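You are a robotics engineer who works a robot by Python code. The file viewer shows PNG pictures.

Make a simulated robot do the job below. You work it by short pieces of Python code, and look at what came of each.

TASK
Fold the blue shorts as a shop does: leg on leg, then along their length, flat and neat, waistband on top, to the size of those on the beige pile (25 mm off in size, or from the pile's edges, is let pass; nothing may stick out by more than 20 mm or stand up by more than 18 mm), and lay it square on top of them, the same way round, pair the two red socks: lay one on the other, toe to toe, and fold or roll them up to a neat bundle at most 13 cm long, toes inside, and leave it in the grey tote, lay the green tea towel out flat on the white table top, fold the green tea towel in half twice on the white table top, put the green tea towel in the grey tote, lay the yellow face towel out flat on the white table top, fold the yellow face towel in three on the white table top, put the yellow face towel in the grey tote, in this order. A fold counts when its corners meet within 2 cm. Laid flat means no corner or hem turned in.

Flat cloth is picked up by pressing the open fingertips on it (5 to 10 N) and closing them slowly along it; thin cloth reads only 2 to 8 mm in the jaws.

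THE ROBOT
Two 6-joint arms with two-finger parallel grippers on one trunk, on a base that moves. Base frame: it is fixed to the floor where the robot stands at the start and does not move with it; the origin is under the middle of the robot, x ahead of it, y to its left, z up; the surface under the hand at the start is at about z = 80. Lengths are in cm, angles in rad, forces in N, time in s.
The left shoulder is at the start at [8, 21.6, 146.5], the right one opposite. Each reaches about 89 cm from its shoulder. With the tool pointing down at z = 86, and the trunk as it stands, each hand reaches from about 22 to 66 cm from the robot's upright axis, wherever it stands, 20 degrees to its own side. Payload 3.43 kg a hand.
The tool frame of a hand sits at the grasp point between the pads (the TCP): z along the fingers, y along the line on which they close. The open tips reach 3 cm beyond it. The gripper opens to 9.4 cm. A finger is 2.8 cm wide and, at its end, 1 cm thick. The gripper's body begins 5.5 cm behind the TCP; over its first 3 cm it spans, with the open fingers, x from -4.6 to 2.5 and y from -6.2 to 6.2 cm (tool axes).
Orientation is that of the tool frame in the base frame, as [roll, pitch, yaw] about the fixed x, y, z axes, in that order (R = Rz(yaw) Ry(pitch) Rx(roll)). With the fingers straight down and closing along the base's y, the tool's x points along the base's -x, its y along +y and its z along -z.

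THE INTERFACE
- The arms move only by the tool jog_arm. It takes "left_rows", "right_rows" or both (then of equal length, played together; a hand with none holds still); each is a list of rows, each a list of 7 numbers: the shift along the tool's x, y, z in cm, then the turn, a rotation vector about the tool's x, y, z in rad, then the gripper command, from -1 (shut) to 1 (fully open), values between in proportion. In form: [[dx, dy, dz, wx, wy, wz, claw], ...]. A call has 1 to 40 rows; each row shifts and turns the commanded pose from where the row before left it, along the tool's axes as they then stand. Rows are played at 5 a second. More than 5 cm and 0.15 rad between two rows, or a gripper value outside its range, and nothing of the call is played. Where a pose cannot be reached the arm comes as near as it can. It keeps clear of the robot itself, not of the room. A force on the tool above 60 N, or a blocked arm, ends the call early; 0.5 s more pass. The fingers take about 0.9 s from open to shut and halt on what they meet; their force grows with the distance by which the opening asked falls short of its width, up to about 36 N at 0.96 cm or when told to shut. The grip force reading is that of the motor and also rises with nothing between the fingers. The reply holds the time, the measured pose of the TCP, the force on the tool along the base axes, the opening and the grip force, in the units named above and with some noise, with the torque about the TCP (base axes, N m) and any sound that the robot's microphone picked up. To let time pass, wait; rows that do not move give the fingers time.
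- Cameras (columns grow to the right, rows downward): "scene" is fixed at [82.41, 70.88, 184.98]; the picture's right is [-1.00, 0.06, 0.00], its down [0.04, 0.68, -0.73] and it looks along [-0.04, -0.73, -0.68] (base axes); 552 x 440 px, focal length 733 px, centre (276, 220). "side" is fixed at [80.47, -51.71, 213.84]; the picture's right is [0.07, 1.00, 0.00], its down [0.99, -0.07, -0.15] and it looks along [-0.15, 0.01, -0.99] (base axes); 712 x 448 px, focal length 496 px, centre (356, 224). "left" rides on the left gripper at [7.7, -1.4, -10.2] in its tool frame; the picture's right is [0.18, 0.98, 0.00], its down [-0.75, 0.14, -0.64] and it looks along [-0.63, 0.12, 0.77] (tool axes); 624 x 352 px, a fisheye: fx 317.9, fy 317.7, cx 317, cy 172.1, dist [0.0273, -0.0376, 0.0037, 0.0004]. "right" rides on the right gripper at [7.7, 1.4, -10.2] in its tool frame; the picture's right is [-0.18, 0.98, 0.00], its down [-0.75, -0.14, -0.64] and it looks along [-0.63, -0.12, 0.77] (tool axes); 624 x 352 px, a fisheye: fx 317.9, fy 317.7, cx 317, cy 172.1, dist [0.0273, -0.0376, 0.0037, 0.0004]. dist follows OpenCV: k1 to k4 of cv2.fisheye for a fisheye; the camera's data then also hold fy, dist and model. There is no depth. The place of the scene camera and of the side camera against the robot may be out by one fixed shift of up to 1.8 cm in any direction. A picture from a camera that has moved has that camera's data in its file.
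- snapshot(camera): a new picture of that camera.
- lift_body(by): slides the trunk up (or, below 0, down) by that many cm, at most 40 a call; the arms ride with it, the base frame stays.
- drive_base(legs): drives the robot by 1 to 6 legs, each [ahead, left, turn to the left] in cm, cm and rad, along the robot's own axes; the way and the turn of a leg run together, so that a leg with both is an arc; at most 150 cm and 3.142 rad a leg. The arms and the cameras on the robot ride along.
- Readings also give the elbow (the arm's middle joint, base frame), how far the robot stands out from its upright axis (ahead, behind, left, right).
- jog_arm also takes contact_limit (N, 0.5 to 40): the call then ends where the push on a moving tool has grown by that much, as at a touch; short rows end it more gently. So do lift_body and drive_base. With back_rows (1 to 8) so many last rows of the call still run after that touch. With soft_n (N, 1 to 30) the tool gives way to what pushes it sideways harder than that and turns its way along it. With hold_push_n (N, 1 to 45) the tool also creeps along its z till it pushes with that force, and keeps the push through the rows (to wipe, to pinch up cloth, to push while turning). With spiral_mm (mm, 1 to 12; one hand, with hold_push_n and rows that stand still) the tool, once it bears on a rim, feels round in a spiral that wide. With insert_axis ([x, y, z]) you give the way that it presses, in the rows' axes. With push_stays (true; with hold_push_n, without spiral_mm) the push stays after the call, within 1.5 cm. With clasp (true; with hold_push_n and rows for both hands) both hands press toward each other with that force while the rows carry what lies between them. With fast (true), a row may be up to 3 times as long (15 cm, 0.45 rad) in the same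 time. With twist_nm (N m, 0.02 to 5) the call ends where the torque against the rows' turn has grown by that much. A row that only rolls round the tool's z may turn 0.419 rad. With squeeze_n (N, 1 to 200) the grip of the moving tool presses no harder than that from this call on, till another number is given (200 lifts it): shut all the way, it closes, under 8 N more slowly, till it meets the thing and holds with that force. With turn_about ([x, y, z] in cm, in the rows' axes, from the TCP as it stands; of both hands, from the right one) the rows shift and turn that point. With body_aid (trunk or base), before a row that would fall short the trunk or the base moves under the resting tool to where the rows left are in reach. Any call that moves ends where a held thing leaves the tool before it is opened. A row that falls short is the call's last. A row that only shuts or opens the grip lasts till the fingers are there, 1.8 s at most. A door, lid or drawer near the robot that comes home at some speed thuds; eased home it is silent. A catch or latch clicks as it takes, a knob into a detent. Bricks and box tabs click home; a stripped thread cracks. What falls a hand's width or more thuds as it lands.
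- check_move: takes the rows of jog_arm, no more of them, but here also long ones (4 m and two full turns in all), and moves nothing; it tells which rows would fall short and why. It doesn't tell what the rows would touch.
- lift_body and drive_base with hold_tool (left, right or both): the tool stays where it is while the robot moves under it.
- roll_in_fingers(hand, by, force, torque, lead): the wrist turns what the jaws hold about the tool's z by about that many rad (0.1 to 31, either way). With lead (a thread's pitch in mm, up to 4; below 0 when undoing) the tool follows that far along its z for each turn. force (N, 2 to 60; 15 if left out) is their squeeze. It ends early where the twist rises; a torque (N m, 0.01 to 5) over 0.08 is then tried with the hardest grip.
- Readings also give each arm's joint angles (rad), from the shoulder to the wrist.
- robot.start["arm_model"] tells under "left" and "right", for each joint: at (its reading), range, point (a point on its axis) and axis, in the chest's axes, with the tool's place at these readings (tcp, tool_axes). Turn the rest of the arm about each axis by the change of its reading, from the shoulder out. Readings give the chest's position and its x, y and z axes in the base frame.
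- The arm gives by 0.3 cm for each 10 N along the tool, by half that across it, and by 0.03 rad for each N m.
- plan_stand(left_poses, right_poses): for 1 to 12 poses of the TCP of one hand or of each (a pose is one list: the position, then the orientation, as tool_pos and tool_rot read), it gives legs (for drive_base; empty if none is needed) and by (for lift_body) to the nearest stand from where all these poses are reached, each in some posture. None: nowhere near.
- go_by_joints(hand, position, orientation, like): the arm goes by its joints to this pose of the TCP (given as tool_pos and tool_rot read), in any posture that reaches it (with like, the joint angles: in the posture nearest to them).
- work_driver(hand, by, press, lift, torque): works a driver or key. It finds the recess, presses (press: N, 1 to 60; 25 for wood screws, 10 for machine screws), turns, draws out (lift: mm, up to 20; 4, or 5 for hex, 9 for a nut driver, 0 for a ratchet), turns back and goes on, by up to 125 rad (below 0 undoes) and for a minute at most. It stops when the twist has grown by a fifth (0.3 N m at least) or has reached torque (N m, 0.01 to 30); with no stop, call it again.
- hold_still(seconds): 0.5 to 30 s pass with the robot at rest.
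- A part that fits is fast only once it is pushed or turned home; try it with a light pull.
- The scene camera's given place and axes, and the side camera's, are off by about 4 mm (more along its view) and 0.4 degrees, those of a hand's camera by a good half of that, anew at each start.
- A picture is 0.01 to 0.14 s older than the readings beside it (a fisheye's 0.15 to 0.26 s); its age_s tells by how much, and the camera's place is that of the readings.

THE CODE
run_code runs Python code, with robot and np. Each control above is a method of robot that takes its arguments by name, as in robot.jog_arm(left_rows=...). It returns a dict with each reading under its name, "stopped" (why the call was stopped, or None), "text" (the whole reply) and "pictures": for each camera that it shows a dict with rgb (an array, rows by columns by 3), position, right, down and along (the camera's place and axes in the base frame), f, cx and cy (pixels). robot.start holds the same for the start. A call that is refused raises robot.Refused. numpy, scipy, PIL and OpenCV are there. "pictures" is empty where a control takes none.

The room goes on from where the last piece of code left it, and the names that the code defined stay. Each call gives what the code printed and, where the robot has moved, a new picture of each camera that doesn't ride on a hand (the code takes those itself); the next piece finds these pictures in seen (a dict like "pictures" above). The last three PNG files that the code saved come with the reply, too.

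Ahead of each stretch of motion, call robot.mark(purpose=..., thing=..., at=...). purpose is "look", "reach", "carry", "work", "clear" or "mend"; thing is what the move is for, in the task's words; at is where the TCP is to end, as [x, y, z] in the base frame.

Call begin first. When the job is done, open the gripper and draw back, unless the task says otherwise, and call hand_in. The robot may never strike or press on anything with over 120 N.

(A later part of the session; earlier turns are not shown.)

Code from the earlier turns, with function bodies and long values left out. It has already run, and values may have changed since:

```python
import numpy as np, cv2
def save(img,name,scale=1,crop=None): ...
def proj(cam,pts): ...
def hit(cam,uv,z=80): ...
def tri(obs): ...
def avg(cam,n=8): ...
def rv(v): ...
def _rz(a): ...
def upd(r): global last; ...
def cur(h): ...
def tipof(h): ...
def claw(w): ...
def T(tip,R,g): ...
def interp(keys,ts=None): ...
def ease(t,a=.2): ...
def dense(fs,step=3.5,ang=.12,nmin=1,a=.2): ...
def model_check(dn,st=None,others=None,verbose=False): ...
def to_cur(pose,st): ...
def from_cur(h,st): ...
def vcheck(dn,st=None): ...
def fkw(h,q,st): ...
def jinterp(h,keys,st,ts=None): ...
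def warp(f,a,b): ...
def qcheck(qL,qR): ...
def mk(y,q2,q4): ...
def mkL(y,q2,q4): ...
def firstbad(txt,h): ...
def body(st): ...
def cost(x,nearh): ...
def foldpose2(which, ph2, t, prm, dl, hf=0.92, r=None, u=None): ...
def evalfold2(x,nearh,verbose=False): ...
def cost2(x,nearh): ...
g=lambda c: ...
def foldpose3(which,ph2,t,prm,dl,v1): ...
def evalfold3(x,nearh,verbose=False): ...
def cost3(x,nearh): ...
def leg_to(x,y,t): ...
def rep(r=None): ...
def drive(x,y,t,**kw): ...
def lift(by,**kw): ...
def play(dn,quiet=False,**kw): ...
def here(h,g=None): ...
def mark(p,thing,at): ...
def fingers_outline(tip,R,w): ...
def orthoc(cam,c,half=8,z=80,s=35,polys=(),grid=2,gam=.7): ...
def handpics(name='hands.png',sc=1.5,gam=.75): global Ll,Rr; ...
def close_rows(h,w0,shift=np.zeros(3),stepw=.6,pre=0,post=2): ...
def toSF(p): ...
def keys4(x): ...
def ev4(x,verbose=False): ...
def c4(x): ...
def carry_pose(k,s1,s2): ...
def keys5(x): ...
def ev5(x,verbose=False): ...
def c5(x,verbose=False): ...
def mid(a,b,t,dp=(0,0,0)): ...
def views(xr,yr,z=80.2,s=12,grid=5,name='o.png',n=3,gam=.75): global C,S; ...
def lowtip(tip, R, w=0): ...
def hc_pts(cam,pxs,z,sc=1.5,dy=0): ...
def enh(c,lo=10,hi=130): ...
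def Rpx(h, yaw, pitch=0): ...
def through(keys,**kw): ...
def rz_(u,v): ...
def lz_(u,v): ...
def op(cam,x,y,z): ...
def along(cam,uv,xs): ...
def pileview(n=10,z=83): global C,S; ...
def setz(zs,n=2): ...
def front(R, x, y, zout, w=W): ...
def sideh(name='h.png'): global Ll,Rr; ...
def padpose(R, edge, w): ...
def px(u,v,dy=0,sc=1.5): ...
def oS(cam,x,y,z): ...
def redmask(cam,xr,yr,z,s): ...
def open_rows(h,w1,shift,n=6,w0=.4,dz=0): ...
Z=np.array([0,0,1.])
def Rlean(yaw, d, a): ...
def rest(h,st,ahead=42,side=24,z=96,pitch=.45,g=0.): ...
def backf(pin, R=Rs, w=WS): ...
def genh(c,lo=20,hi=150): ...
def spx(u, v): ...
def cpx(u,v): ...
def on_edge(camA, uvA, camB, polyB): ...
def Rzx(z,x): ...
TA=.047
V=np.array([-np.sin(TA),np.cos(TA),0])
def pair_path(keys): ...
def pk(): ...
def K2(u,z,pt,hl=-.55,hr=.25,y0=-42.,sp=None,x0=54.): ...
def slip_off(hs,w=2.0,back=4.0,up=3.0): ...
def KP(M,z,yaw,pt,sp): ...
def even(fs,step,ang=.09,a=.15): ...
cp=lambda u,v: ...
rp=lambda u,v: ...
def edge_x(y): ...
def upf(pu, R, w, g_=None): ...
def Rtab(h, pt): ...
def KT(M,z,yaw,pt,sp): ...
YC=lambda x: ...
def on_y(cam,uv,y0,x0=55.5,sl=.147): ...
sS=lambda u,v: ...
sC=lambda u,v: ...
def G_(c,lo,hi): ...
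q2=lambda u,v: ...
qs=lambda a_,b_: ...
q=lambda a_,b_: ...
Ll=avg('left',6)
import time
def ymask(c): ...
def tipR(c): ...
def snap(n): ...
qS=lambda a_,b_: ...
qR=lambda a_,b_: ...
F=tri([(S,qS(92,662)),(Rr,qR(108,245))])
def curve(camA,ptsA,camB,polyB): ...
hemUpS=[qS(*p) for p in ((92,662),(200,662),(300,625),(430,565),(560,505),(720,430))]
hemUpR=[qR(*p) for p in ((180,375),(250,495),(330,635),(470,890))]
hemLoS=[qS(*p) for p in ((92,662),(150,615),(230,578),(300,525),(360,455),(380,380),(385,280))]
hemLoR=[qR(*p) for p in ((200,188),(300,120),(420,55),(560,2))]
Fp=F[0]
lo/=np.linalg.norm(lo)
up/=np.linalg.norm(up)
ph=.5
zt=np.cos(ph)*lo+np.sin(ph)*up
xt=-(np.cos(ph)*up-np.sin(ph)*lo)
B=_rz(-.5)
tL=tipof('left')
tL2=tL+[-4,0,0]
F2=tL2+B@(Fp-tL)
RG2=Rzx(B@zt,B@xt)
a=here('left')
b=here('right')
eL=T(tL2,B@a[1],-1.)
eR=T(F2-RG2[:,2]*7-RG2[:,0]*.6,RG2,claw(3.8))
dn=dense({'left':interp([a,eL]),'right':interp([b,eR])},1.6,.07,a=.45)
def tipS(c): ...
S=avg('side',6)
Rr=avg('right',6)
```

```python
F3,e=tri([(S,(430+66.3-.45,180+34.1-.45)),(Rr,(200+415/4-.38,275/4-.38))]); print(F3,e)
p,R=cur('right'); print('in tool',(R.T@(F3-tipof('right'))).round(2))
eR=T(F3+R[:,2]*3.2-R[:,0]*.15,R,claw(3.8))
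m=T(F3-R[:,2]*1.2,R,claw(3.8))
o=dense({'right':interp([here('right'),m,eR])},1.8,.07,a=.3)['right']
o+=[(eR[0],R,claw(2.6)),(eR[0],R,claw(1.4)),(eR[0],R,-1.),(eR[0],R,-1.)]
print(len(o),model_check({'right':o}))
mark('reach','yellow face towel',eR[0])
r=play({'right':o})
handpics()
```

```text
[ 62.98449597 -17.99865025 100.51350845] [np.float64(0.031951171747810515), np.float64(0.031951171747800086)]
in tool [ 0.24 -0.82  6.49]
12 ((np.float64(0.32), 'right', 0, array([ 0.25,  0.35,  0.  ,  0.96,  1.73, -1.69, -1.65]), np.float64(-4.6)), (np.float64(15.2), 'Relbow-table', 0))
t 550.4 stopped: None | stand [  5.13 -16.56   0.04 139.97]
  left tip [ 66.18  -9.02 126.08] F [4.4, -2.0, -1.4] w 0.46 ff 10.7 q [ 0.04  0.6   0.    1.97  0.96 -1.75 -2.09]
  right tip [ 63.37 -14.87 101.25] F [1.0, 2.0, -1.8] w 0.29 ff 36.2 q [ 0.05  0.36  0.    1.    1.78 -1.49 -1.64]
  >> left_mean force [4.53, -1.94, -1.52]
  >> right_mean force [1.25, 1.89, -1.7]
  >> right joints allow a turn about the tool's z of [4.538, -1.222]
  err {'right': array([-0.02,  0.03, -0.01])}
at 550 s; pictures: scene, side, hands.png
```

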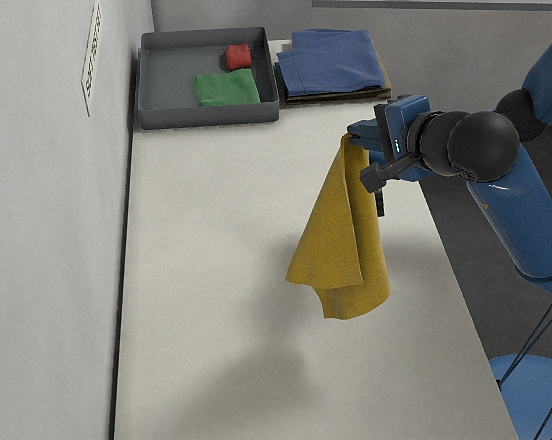

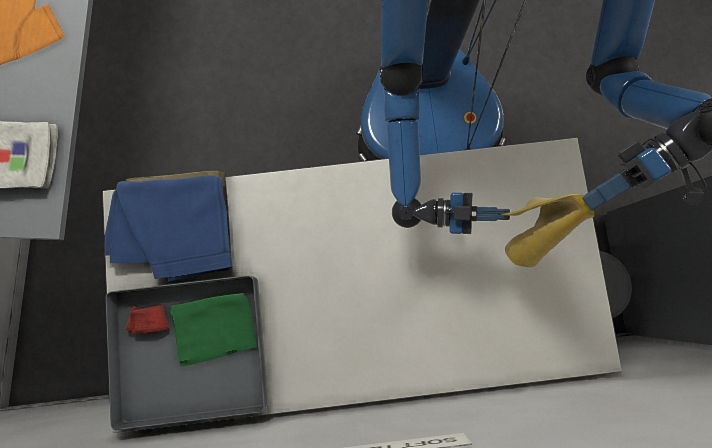

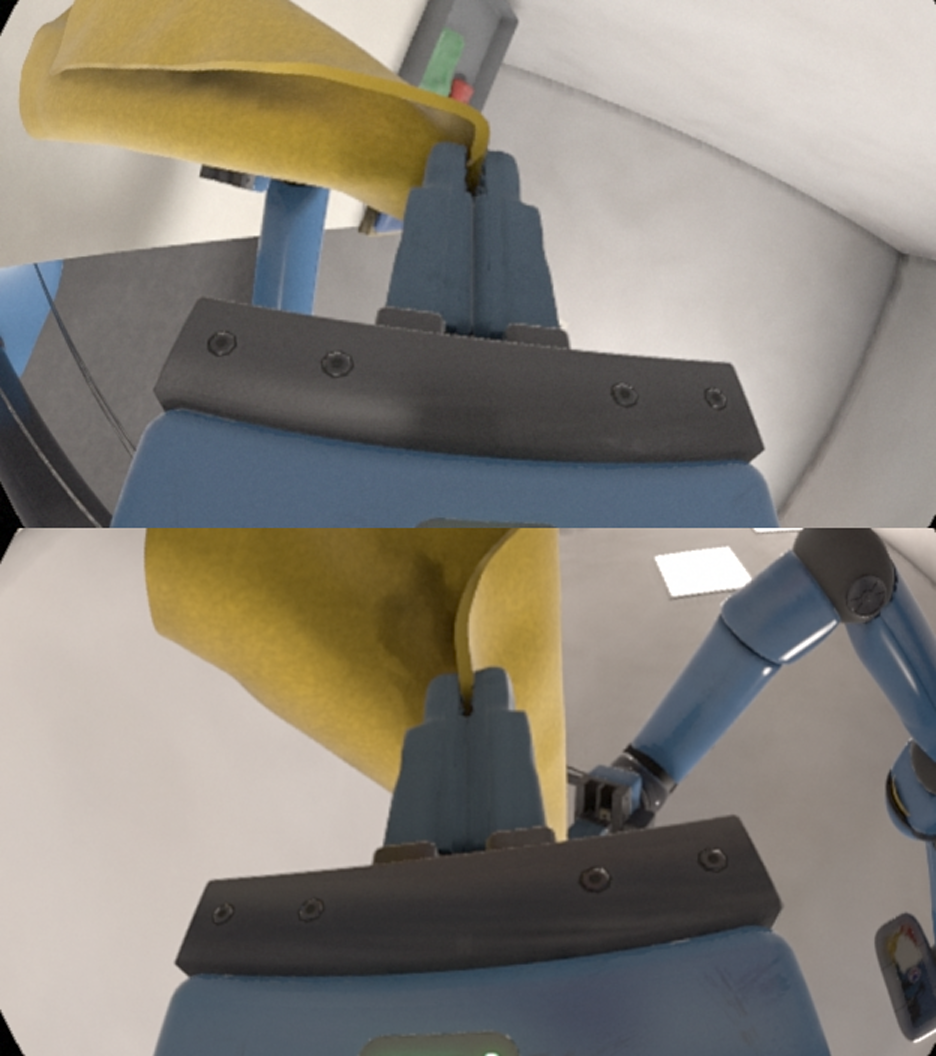

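```python
def Rnat(h,a_,ga,be): return rv(-V*(ga-np.pi/2))@Rpx(h,TA+(-a_ if h=='left' else a_),np.pi/2+be)
AL,AR=.68,.5; SPY=25.4
YM=lambda x:-13.8+(x-68)*np.tan(TA)
def KY(x,z,ga,be,sp=None):
    sp=SPY if sp is None else sp; m=np.array([x,YM(x),z]); return (m+V*sp/2,Rnat('left',AL,ga,be),m-V*sp/2,Rnat('right',AR,ga,be))
k0=pk(); k2=KY(84,113.5,0,.7)
print(k2[1][:,2].round(2),k2[3][:,2].round(2))
dm=(k0[0]-k0[2])/np.linalg.norm(k0[0]-k0[2])+V; dm/=np.linalg.norm(dm); mm=np.array([72,-12.7,114.5])
k1=(mm+dm*12.5,mid((0*Z,k0[1],0),(0*Z,k2[1],0),.5)[1],mm-dm*12.5,mid((0*Z,k0[3],0),(0*Z,k2[3],0),.5)[1])
dn=even(pair_path([k0,k1,k2]),2.2,.08,a=.3)
print(len(dn['left']),model_check(dn)); 
lay=[k2,KY(85,109,.02,.68),KY(80,106.3,.2,.5),KY(73,100,.45,.3),KY(66,92.5,.75,.02),KY(59.5,85,1.1,-.35),KY(55.5,80.9,np.pi/2,-.85)]
d2=even(pair_path(lay),2.2,.08); print(len(d2['left']),model_check(d2))
for h in d2:
    print(h,[round(min((p+R@np.array([a_,b_,-5.5]))[2] for a_ in (-4.6,2.5) for b_ in (-6.2,6.2)),1) for p,R,_ in d2[h][-6:]],[round((p+R@np.array([7.7,0,-10.2]))[2],1) for p,R,_ in d2[h][-6:]])
```

```text
[ 0.67 -0.45 -0.59] [ 0.63  0.4  -0.67]
23 ((np.float64(0.26), 'left', 1, array([ 0.05,  0.6 ,  0.  ,  1.97,  0.96, -1.75, -2.08]), np.float64(-24.4)), (np.float64(15.0), 'Relbow-table', 5))
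27 ((np.float64(0.56), 'left', 25, array([ 0.03, -0.13,  0.  ,  1.66,  0.54, -1.01, -2.44]), np.float64(-16.9)), (np.float64(8.7), 'Rfa-col', 25))
left [np.float64(84.4), np.float64(83.8), np.float64(83.4), np.float64(83.3), np.float64(83.2), np.float64(83.2)] [np.float64(90.9), np.float64(90.7), np.float64(90.7), np.float64(90.7), np.float64(90.8), np.float64(90.8)]
right [np.float64(84.8), np.float64(84.1), np.float64(83.6), np.float64(83.3), np.float64(83.2), np.float64(83.2)] [np.float64(91.6), np.float64(91.2), np.float64(90.9), np.float64(90.8), np.float64(90.8), np.float64(90.8)]
at 550 s; pictures: none, as the robot has not moved
```

```python
mark('work','yellow face towel',dn['left'][-1][0])
r=play(dn)
handpics()
```

```text
t 555.4 stopped: None | stand [  5.14 -16.56   0.04 139.97]
  left tip [ 83.36  -0.34 113.47] F [-0.2, 1.2, -0.2] w 0.46 ff 10.9 q [ 0.04  0.71  0.    1.38  0.55 -1.33 -1.27]
  right tip [ 84.6  -25.8  113.34] F [-0.1, -0.8, -0.7] w 0.29 ff 35.9 q [ 0.    0.73  0.    1.4   0.39 -1.38 -1.31]
  >> left joints allow a turn about the tool's z of [1.745, -4.189]
  >> right joints allow a turn about the tool's z of [4.189, -1.571]
  err {'left': array([-0.04,  0.01, -0.02]), 'right': array([ 0.01, -0.08, -0.15])}
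at 556 s; pictures: scene, side, hands.png
```

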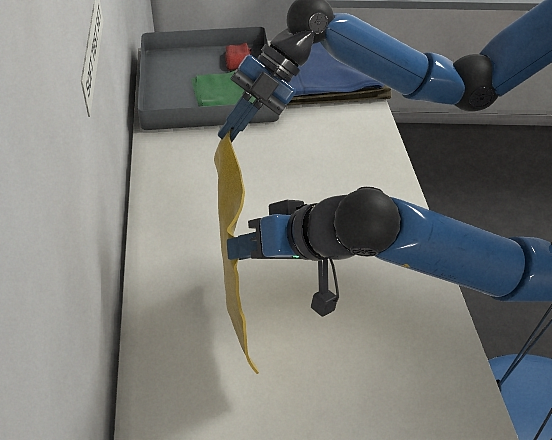

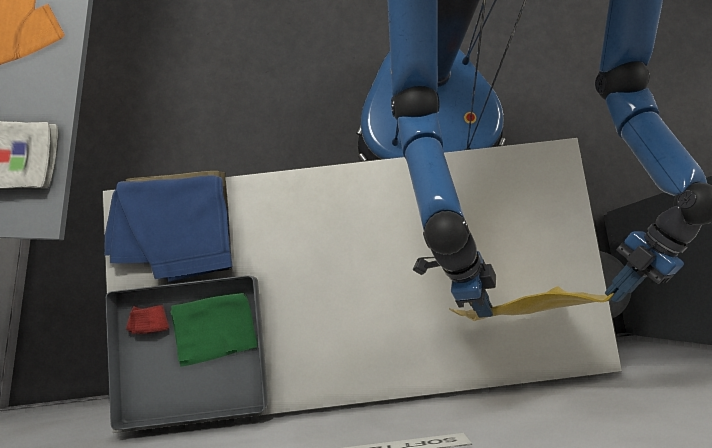

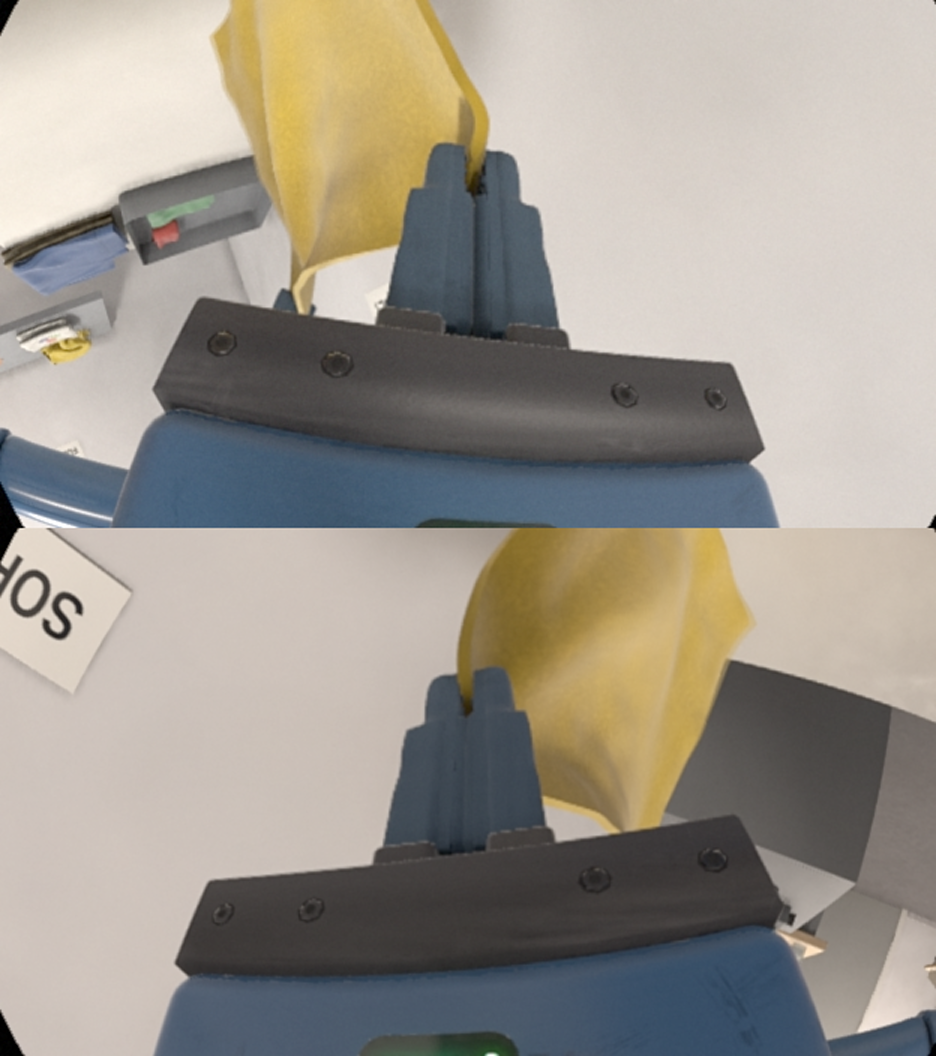

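```python
r=upd(robot.hold_still(seconds=1.0))
S=avg('side',3); C=avg('scene',3); handpics()
a=cv2.resize(np.asarray(S['rgb'])[270:340,440:630].astype(np.uint8),None,fx=6,fy=6,interpolation=cv2.INTER_CUBIC); save(a,'c.png')
save(C['rgb'],'c2.png',4,(190,120,290,390))
```

```text
at 558 s; pictures: scene, side, hands.png, c.png, c2.png
```

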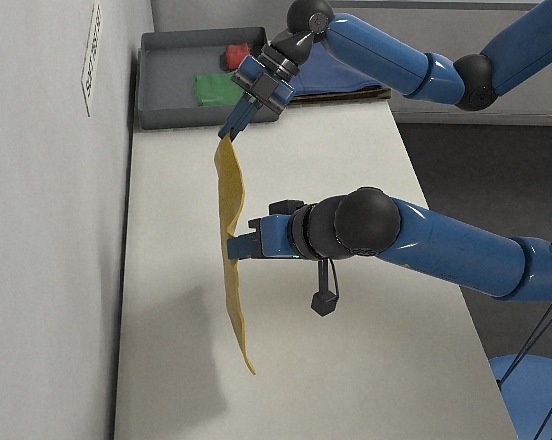

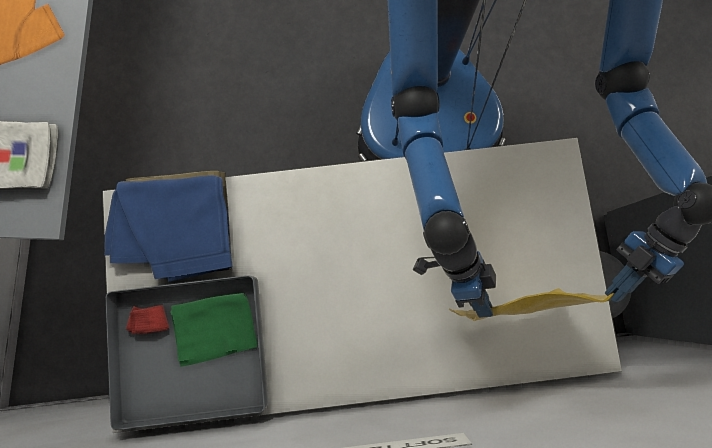

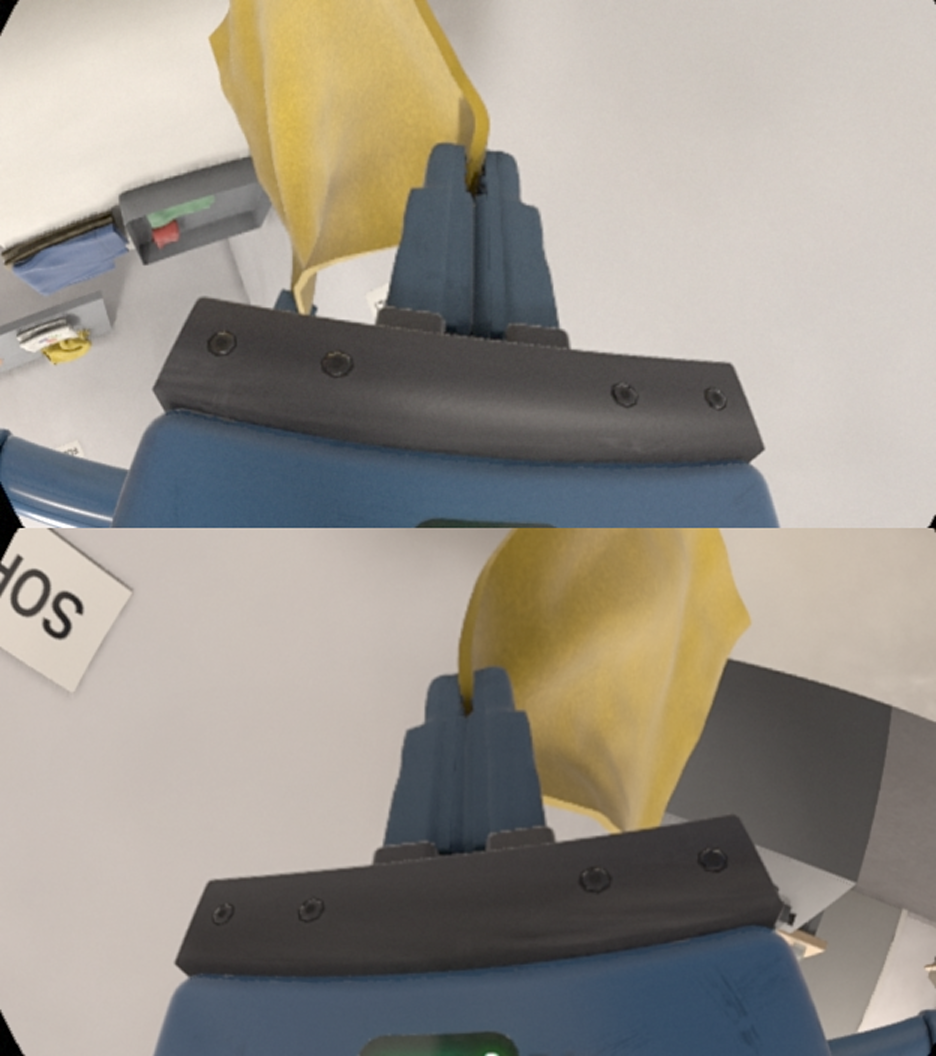

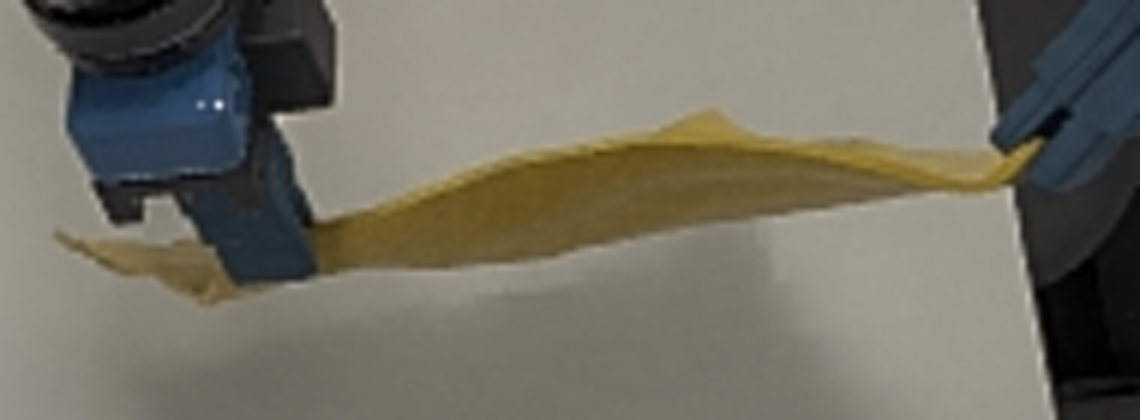

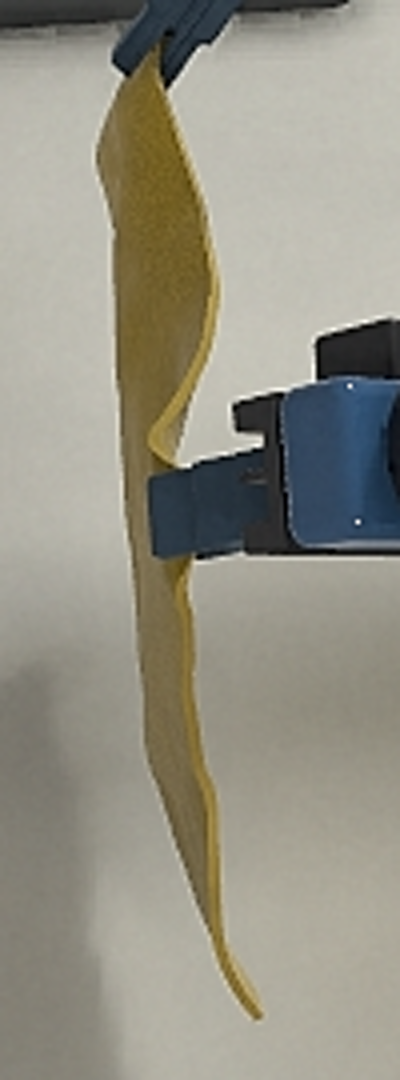

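```python
print('LB',tri([(C,(190+260/4-.4,120+1020/4-.4)),(Rr,px(750,622,528)),(S,(440+712/6-.4,270+110/6-.4))]))
print('RB',tri([(Ll,px(209,38)),(S,(440+55/6-.4,270+234/6-.4))]))
```

```text
LB (array([81.38666962,  0.65580554, 85.53422991]), [np.float64(0.27545517599498254), np.float64(0.3239546423453395), np.float64(0.5101317040376568)])
RB (array([ 84.194066  , -28.40059389,  86.32912121]), [np.float64(0.066259323066215), np.float64(0.06625932306622147)])
at 558 s; pictures: none, as the robot has not moved
```

```python
lay=[pk(),KY(89,110.3,0,.75,25.5),KY(89.8,108.0,0,.75,25.5),KY(82,106.6,.15,.55,25.6),KY(76,103.8,.33,.4,25.6),KY(70,98.5,.55,.2,25.7),KY(64,91.3,.8,-.03,25.7),KY(59,84.8,1.12,-.37,25.8),KY(55.5,81.05,np.pi/2,-.85,25.8)]
d2=even(pair_path(lay),2.0,.08); print(len(d2['left']),model_check(d2))
mark('work','yellow face towel',d2['left'][-1][0])
r=play(d2)
handpics(); views((45,92),(-36,10),80.4,16,5,n=4)
```

```text
34 ((np.float64(0.48), 'left', 6, array([ 0.04,  0.82,  0.  ,  0.98,  0.61, -1.02, -1.45]), np.float64(-4.8)), (np.float64(8.7), 'Rfa-col', 33))
t 565.1 stopped: None | stand [  5.09 -16.57   0.04 139.97]
  left tip [54.9  -1.78 81.04] F [2.0, 0.9, -1.8] w 0.46 ff 9.8 q [ 0.02 -0.14  0.    1.67  0.53 -1.   -2.43]
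  right tip [ 56.05 -27.16  81.11] F [1.5, 0.3, 0.3] w 0.29 ff 36.0 q [-0.04 -0.18  0.    1.71  0.38 -0.9  -2.16]
  >> left joints allow a turn about the tool's z of [0.524, -5.411]
  >> right joints allow a turn about the tool's z of [5.061, -0.698]
  err {'left': array([ 0.  , -0.28, -0.01]), 'right': array([-0.07,  0.12,  0.06])}
at 565 s; pictures: scene, side, hands.png, o.png
```

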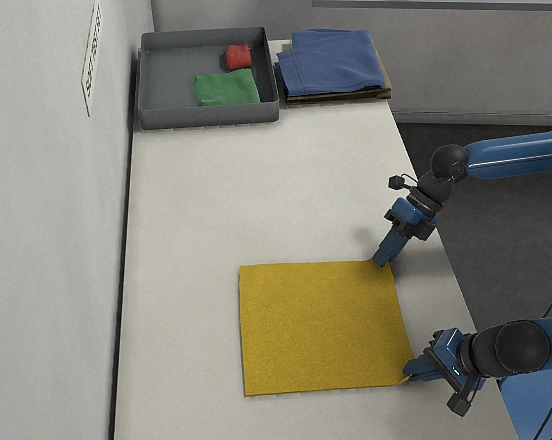

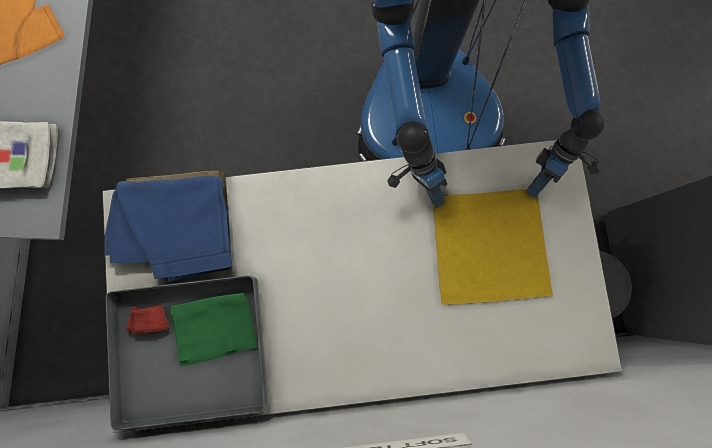

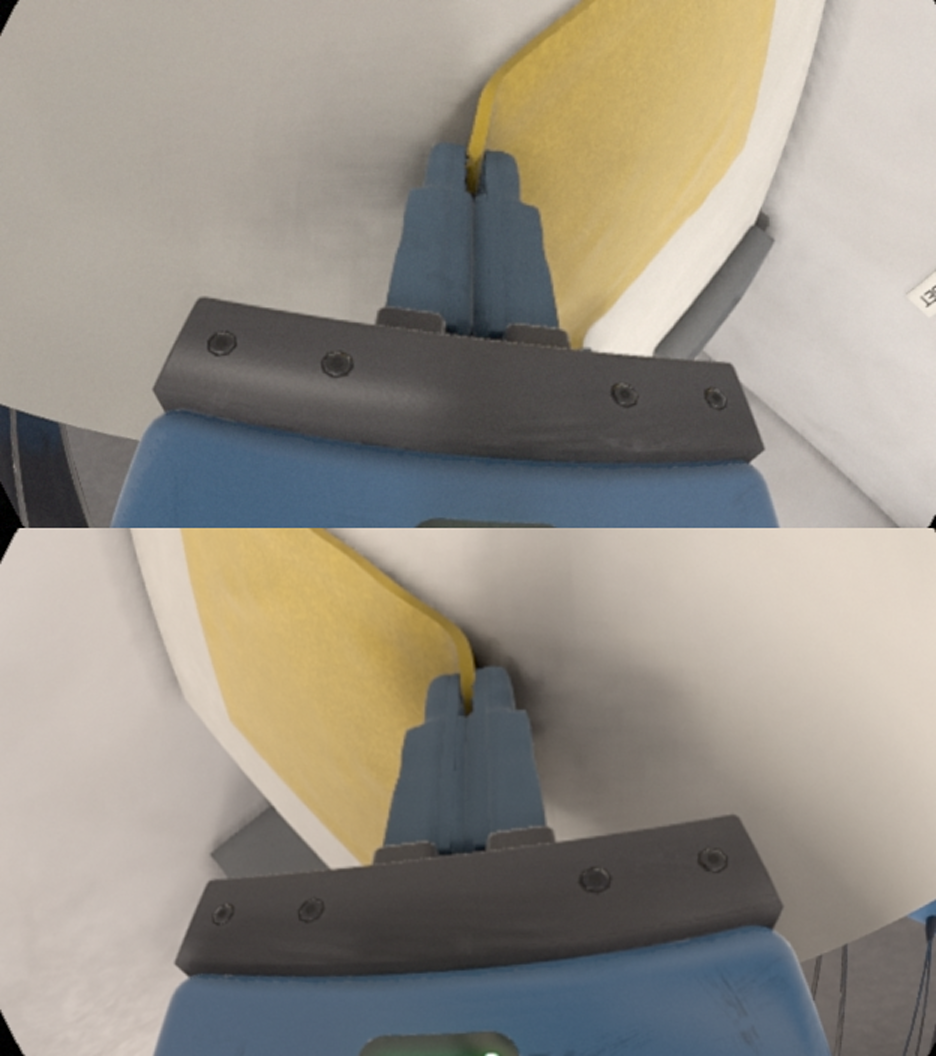

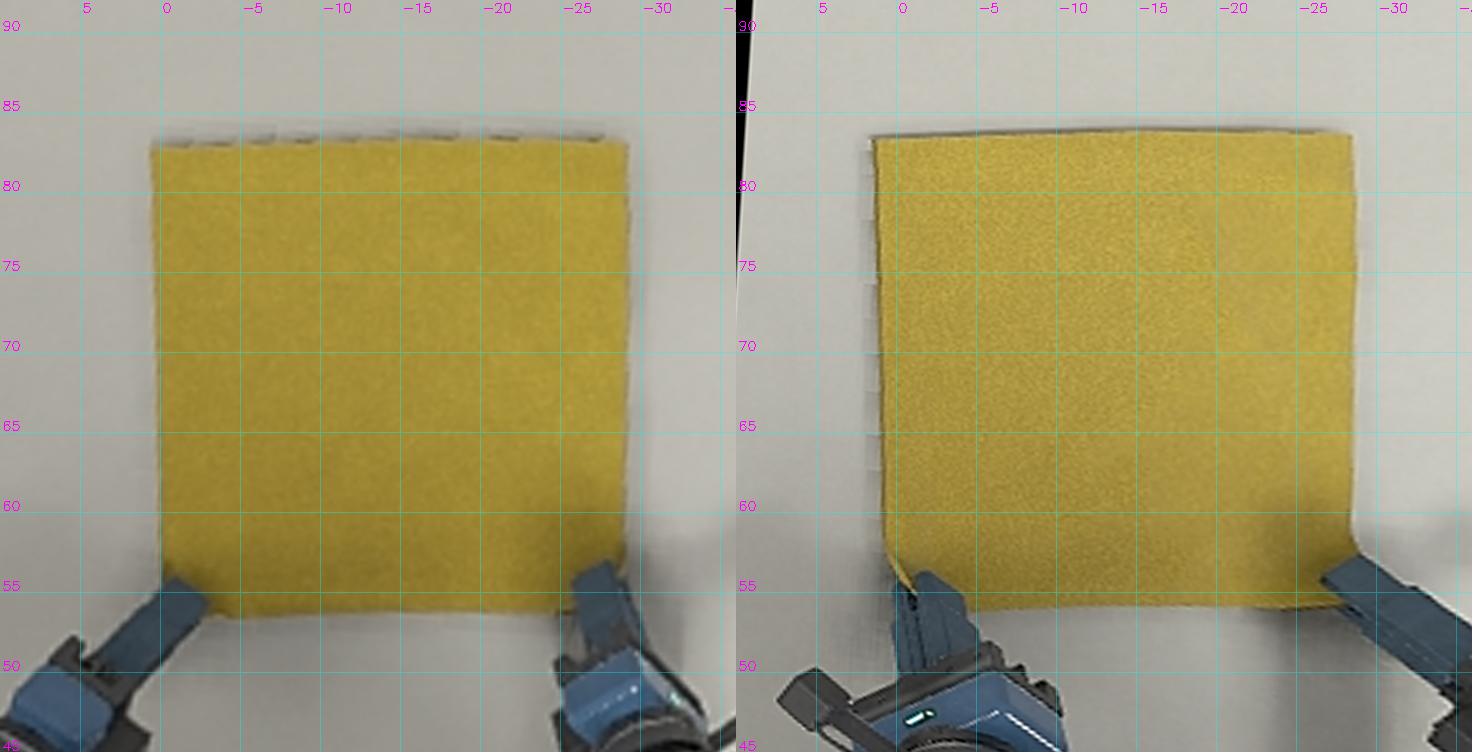

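```python
dn=slip_off(['left','right'],w=2.2,back=4.5,up=3.5)
print(model_check(dn))
mark('clear','yellow face towel',dn['left'][-1][0])
r=play(dn)
handpics(); views((45,92),(-36,10),80.4,16,5,n=4)
```

```text
((np.float64(0.54), 'left', 4, array([ 0.1 , -0.21,  0.  ,  1.82,  0.54, -1.11, -2.46]), np.float64(-20.6)), (np.float64(7.4), 'Rfa-col', 5))
t 566.8 stopped: None | stand [  5.09 -16.56   0.04 139.96]
  left tip [51.9   0.46 85.23] F [1.3, -1.4, -1.1] w 2.16 ff 0.1 q [ 0.11 -0.22  0.    1.88  0.54 -1.16 -2.44]
  right tip [ 52.81 -29.15  85.2 ] F [-0.5, -0.3, -0.3] w 2.18 ff 0.0 q [ 0.03 -0.28  0.    1.93  0.4  -1.03 -2.19]
  >> left joints allow a turn about the tool's z of [0.524, -5.411]
  >> right joints allow a turn about the tool's z of [5.061, -0.698]
  err {'left': array([0.02, 0.03, 0.03]), 'right': array([-0.02, -0.07, -0.07])}
at 567 s; pictures: scene, side, hands.png, o.png
```

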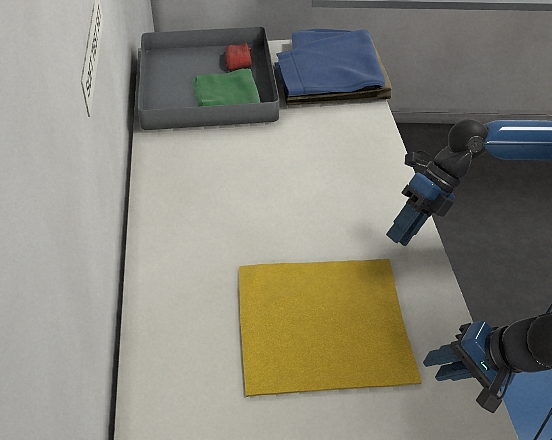

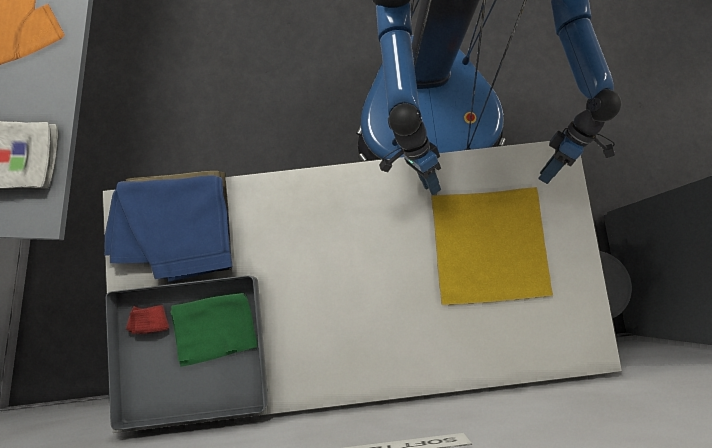

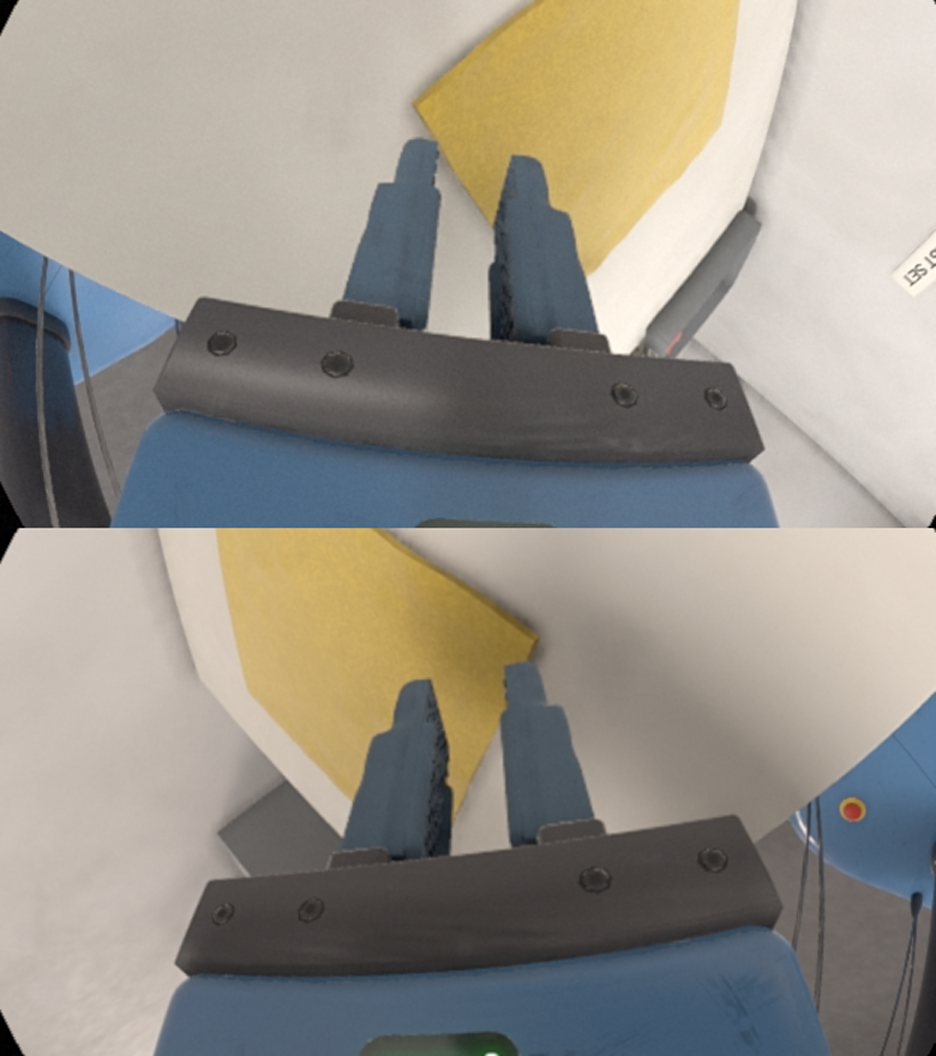

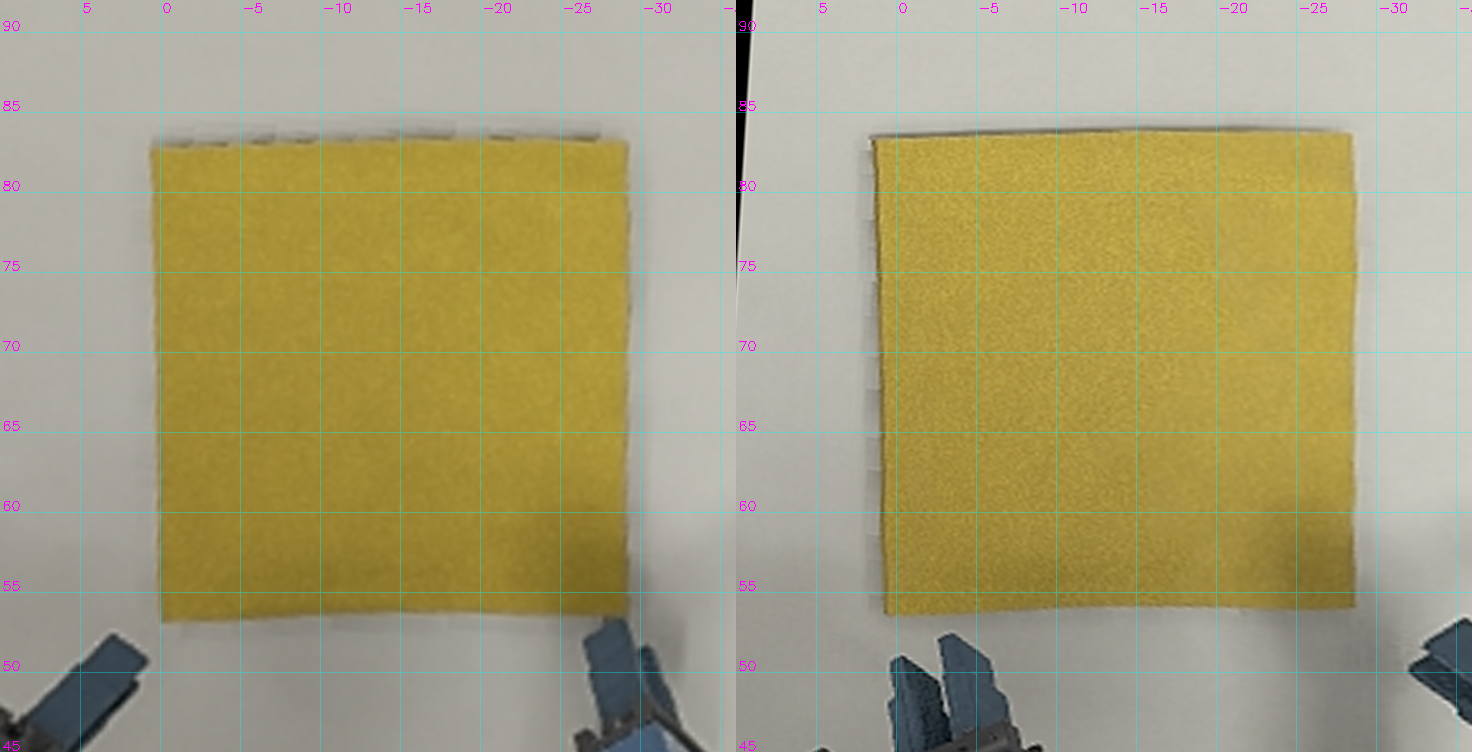

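```python
print('NL',hit(Ll,px(413,102),80.2).round(2),'NR',hit(Rr,px(539,638,528),80.2).round(2))
S=avg('side',10); rgb=np.asarray(S['rgb']).astype(float); ye=(rgb[...,0]-rgb[...,2])
from scipy.ndimage import map_coordinates
def prof(cam,ye,P0,d,rng):
    ts=np.arange(*rng,.02); uv=np.array([proj(cam,P0+d*t) for t in ts]); v=map_coordinates(ye,[uv[:,1],uv[:,0]],order=1); lo_,hi_=np.percentile(v,5),np.percentile(v,95); j=np.nonzero(np.diff(v>(lo_+hi_)/2))[0]; return ts[j].round(2)
X=np.array([1.,0,0]); Y=np.array([0,1.,0])
for y in (-1,-4,-14,-25,-28): print(y,prof(S,ye,np.array([0,y,80.3]),X,(50.5,88)))
for x in (55,63,73,82): print(x,prof(S,ye,np.array([x,0,80.3]),Y,(-33,4)))
```

```text
NL [52.95  0.28 80.2 ] NR [ 53.79 -28.83  80.2 ]
-1 [53.22 82.78]
-4 [53.32 82.88]
-14 [53.86 83.22]
-25 [53.82 83.22]
-28 [53.66 83.28]
55 [-29.     0.06]
63 [-29.08   0.08]
73 [-29.24   0.26]
82 [-29.18   0.56]
at 567 s; pictures: none, as the robot has not moved
```

```python
YW=.02; wP=4.6; gP=claw(wP)
PP={'left':np.array([62.55,-4.0,80.]),'right':np.array([62.97,-25.0,80.])}
fs={}
for h in PP:
    a=here(h); Rv=Rpx(h,YW,0); e=T(PP[h]+Z*7,Rv,gP); m=mid(a,e,.5,(0,0,1.5)); m=(m[0],m[1],claw(3.6))
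    fs[h]=interp([a,m,e])
dn=dense(fs,2.6,.09); print(len(dn['left']),model_check(dn))
mark('reach','yellow face towel',PP['left']+Z*4)
r=play(dn)
r=upd(robot.hold_still(seconds=1.0))
handpics()
```

```text
14 ((np.float64(0.26), 'right', 13, array([-0.21,  0.44,  0.  ,  1.31, -0.  , -1.74, -1.34]), np.float64(-9.8)), (np.float64(7.5), 'Rfa-col', 0))
t 570.1 stopped: None | stand [  5.1  -16.57   0.04 139.97]
  left tip [62.53 -4.03 86.97] F [-0.6, -0.3, -1.1] w 4.49 ff 0.1 q [-0.23  0.46  0.    1.27  0.   -1.73 -1.37]
  right tip [ 63.08 -24.99  87.09] F [0.4, -1.0, -0.3] w 4.49 ff 0.1 q [-0.21  0.44  0.    1.31 -0.   -1.74 -1.33]
  >> left joints allow a turn about the tool's z of [1.571, -4.363]
  >> right joints allow a turn about the tool's z of [4.189, -1.571]
  err {'left': array([-0.02, -0.02, -0.03]), 'right': array([0.1 , 0.02, 0.09])}
at 571 s; pictures: scene, side, hands.png
```

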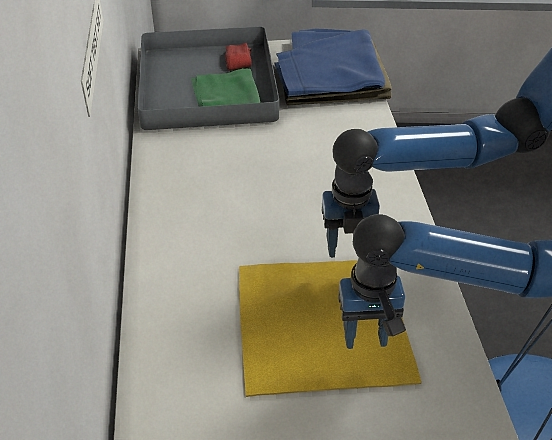

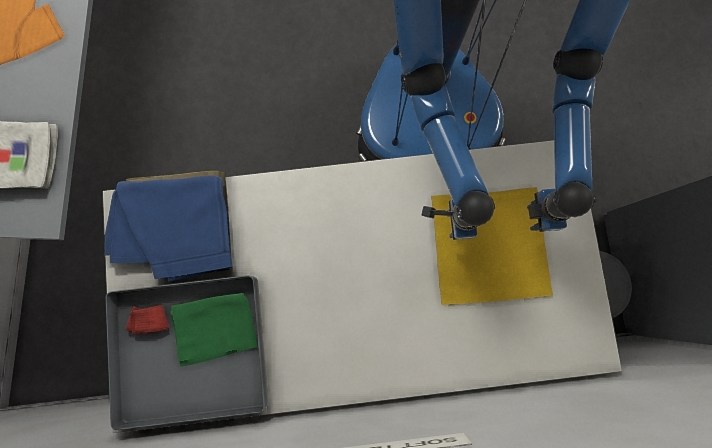

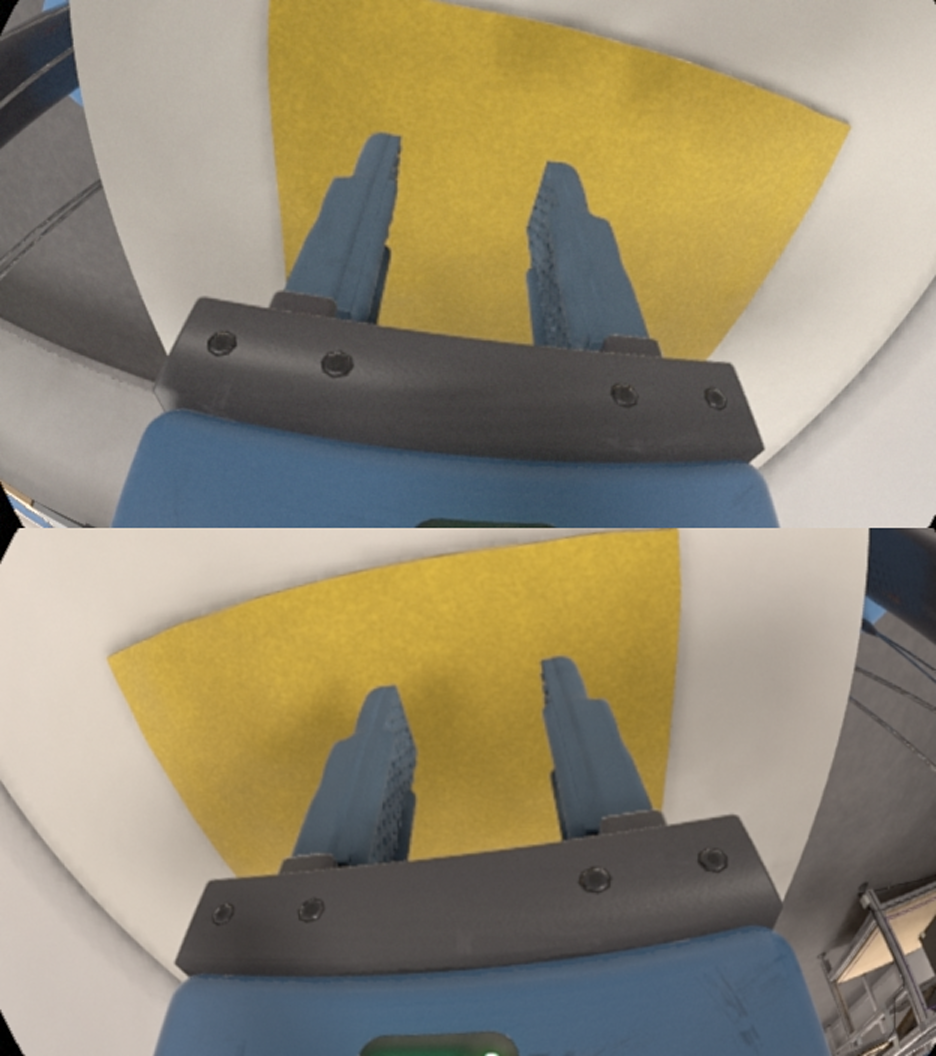

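```python
print([hit(Ll,px(*p_),80.3).round(2) for p_ in ((268,20),(273,150),(850,124),(780,245))])
print([hit(Rr,px(*p_,528),80.3).round(2) for p_ in ((679,535),(677,680),(108,657),(170,775))])
```

```text
[array([52.91, -1.39, 80.3 ]), array([53.18, -7.88, 80.3 ]), array([82.47,  0.78, 80.3 ]), array([82.38, -7.98, 80.3 ])]
[array([ 53.78, -28.53,  80.3 ]), array([ 53.75, -21.34,  80.3 ]), array([ 83.03, -28.76,  80.3 ]), array([ 83.16, -20.3 ,  80.3 ])]
at 571 s; pictures: none, as the robot has not moved
```

```python
PP={'left':np.array([62.4,-4.0,80.]),'right':np.array([63.05,-25.0,80.])}; YW=.025
dn=dense({h:interp([here(h),T(PP[h]+Z*1.0,Rpx(h,YW,0),gP)]) for h in PP},1.8,.05)
mark('work','yellow face towel',PP['left']+Z*3.3)
r=play(dn)
if not r['stopped']:
    r=play({h:close_rows(h,wP,np.zeros(3),.55,pre=6,post=2) for h in PP},hold_push_n=8)
handpics(); views((45,92),(-36,10),80.4,16,5,n=3)
```

```text
t 572.4 stopped: None | stand [  5.15 -16.56   0.04 139.97]
  left tip [62.44 -4.01 81.04] F [0.6, -0.5, 0.9] w 4.49 ff 0.1 q [-0.23  0.47  0.    1.08 -0.   -1.54 -1.36]
  right tip [ 62.98 -24.99  80.95] F [0.0, -0.3, 0.5] w 4.49 ff 0.0 q [-0.21  0.44  0.    1.11 -0.   -1.55 -1.34]
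  >> left joints allow a turn about the tool's z of [1.571, -4.363]
  >> right joints allow a turn about the tool's z of [4.189, -1.571]
  err {'left': array([ 0.04, -0.02,  0.04]), 'right': array([-0.07,  0.02, -0.05])}
t 579.8 stopped: None | stand [  4.87 -16.55   0.04 139.97]
  left tip [62.35 -4.   80.33] F [-0.7, -1.4, 10.3] w 0.42 ff 35.8 q [-0.23  0.47  0.    1.03  0.   -1.51 -1.36]
  right tip [ 62.94 -24.94  80.39] F [-1.4, 1.5, 7.4] w 0.44 ff 36.7 q [-0.21  0.45  0.    1.08  0.   -1.52 -1.34]
  >> left_mean force [0.63, -0.53, 7.14]
  >> right_mean force [-1.31, 0.46, 7.33]
  >> left joints allow a turn about the tool's z of [1.571, -4.363]
  >> right joints allow a turn about the tool's z of [4.363, -1.571]
  err {'left': array([-0.09,  0.01, -0.71]), 'right': array([-0.05,  0.03, -0.56])}
at 580 s; pictures: scene, side, hands.png, o.png
```

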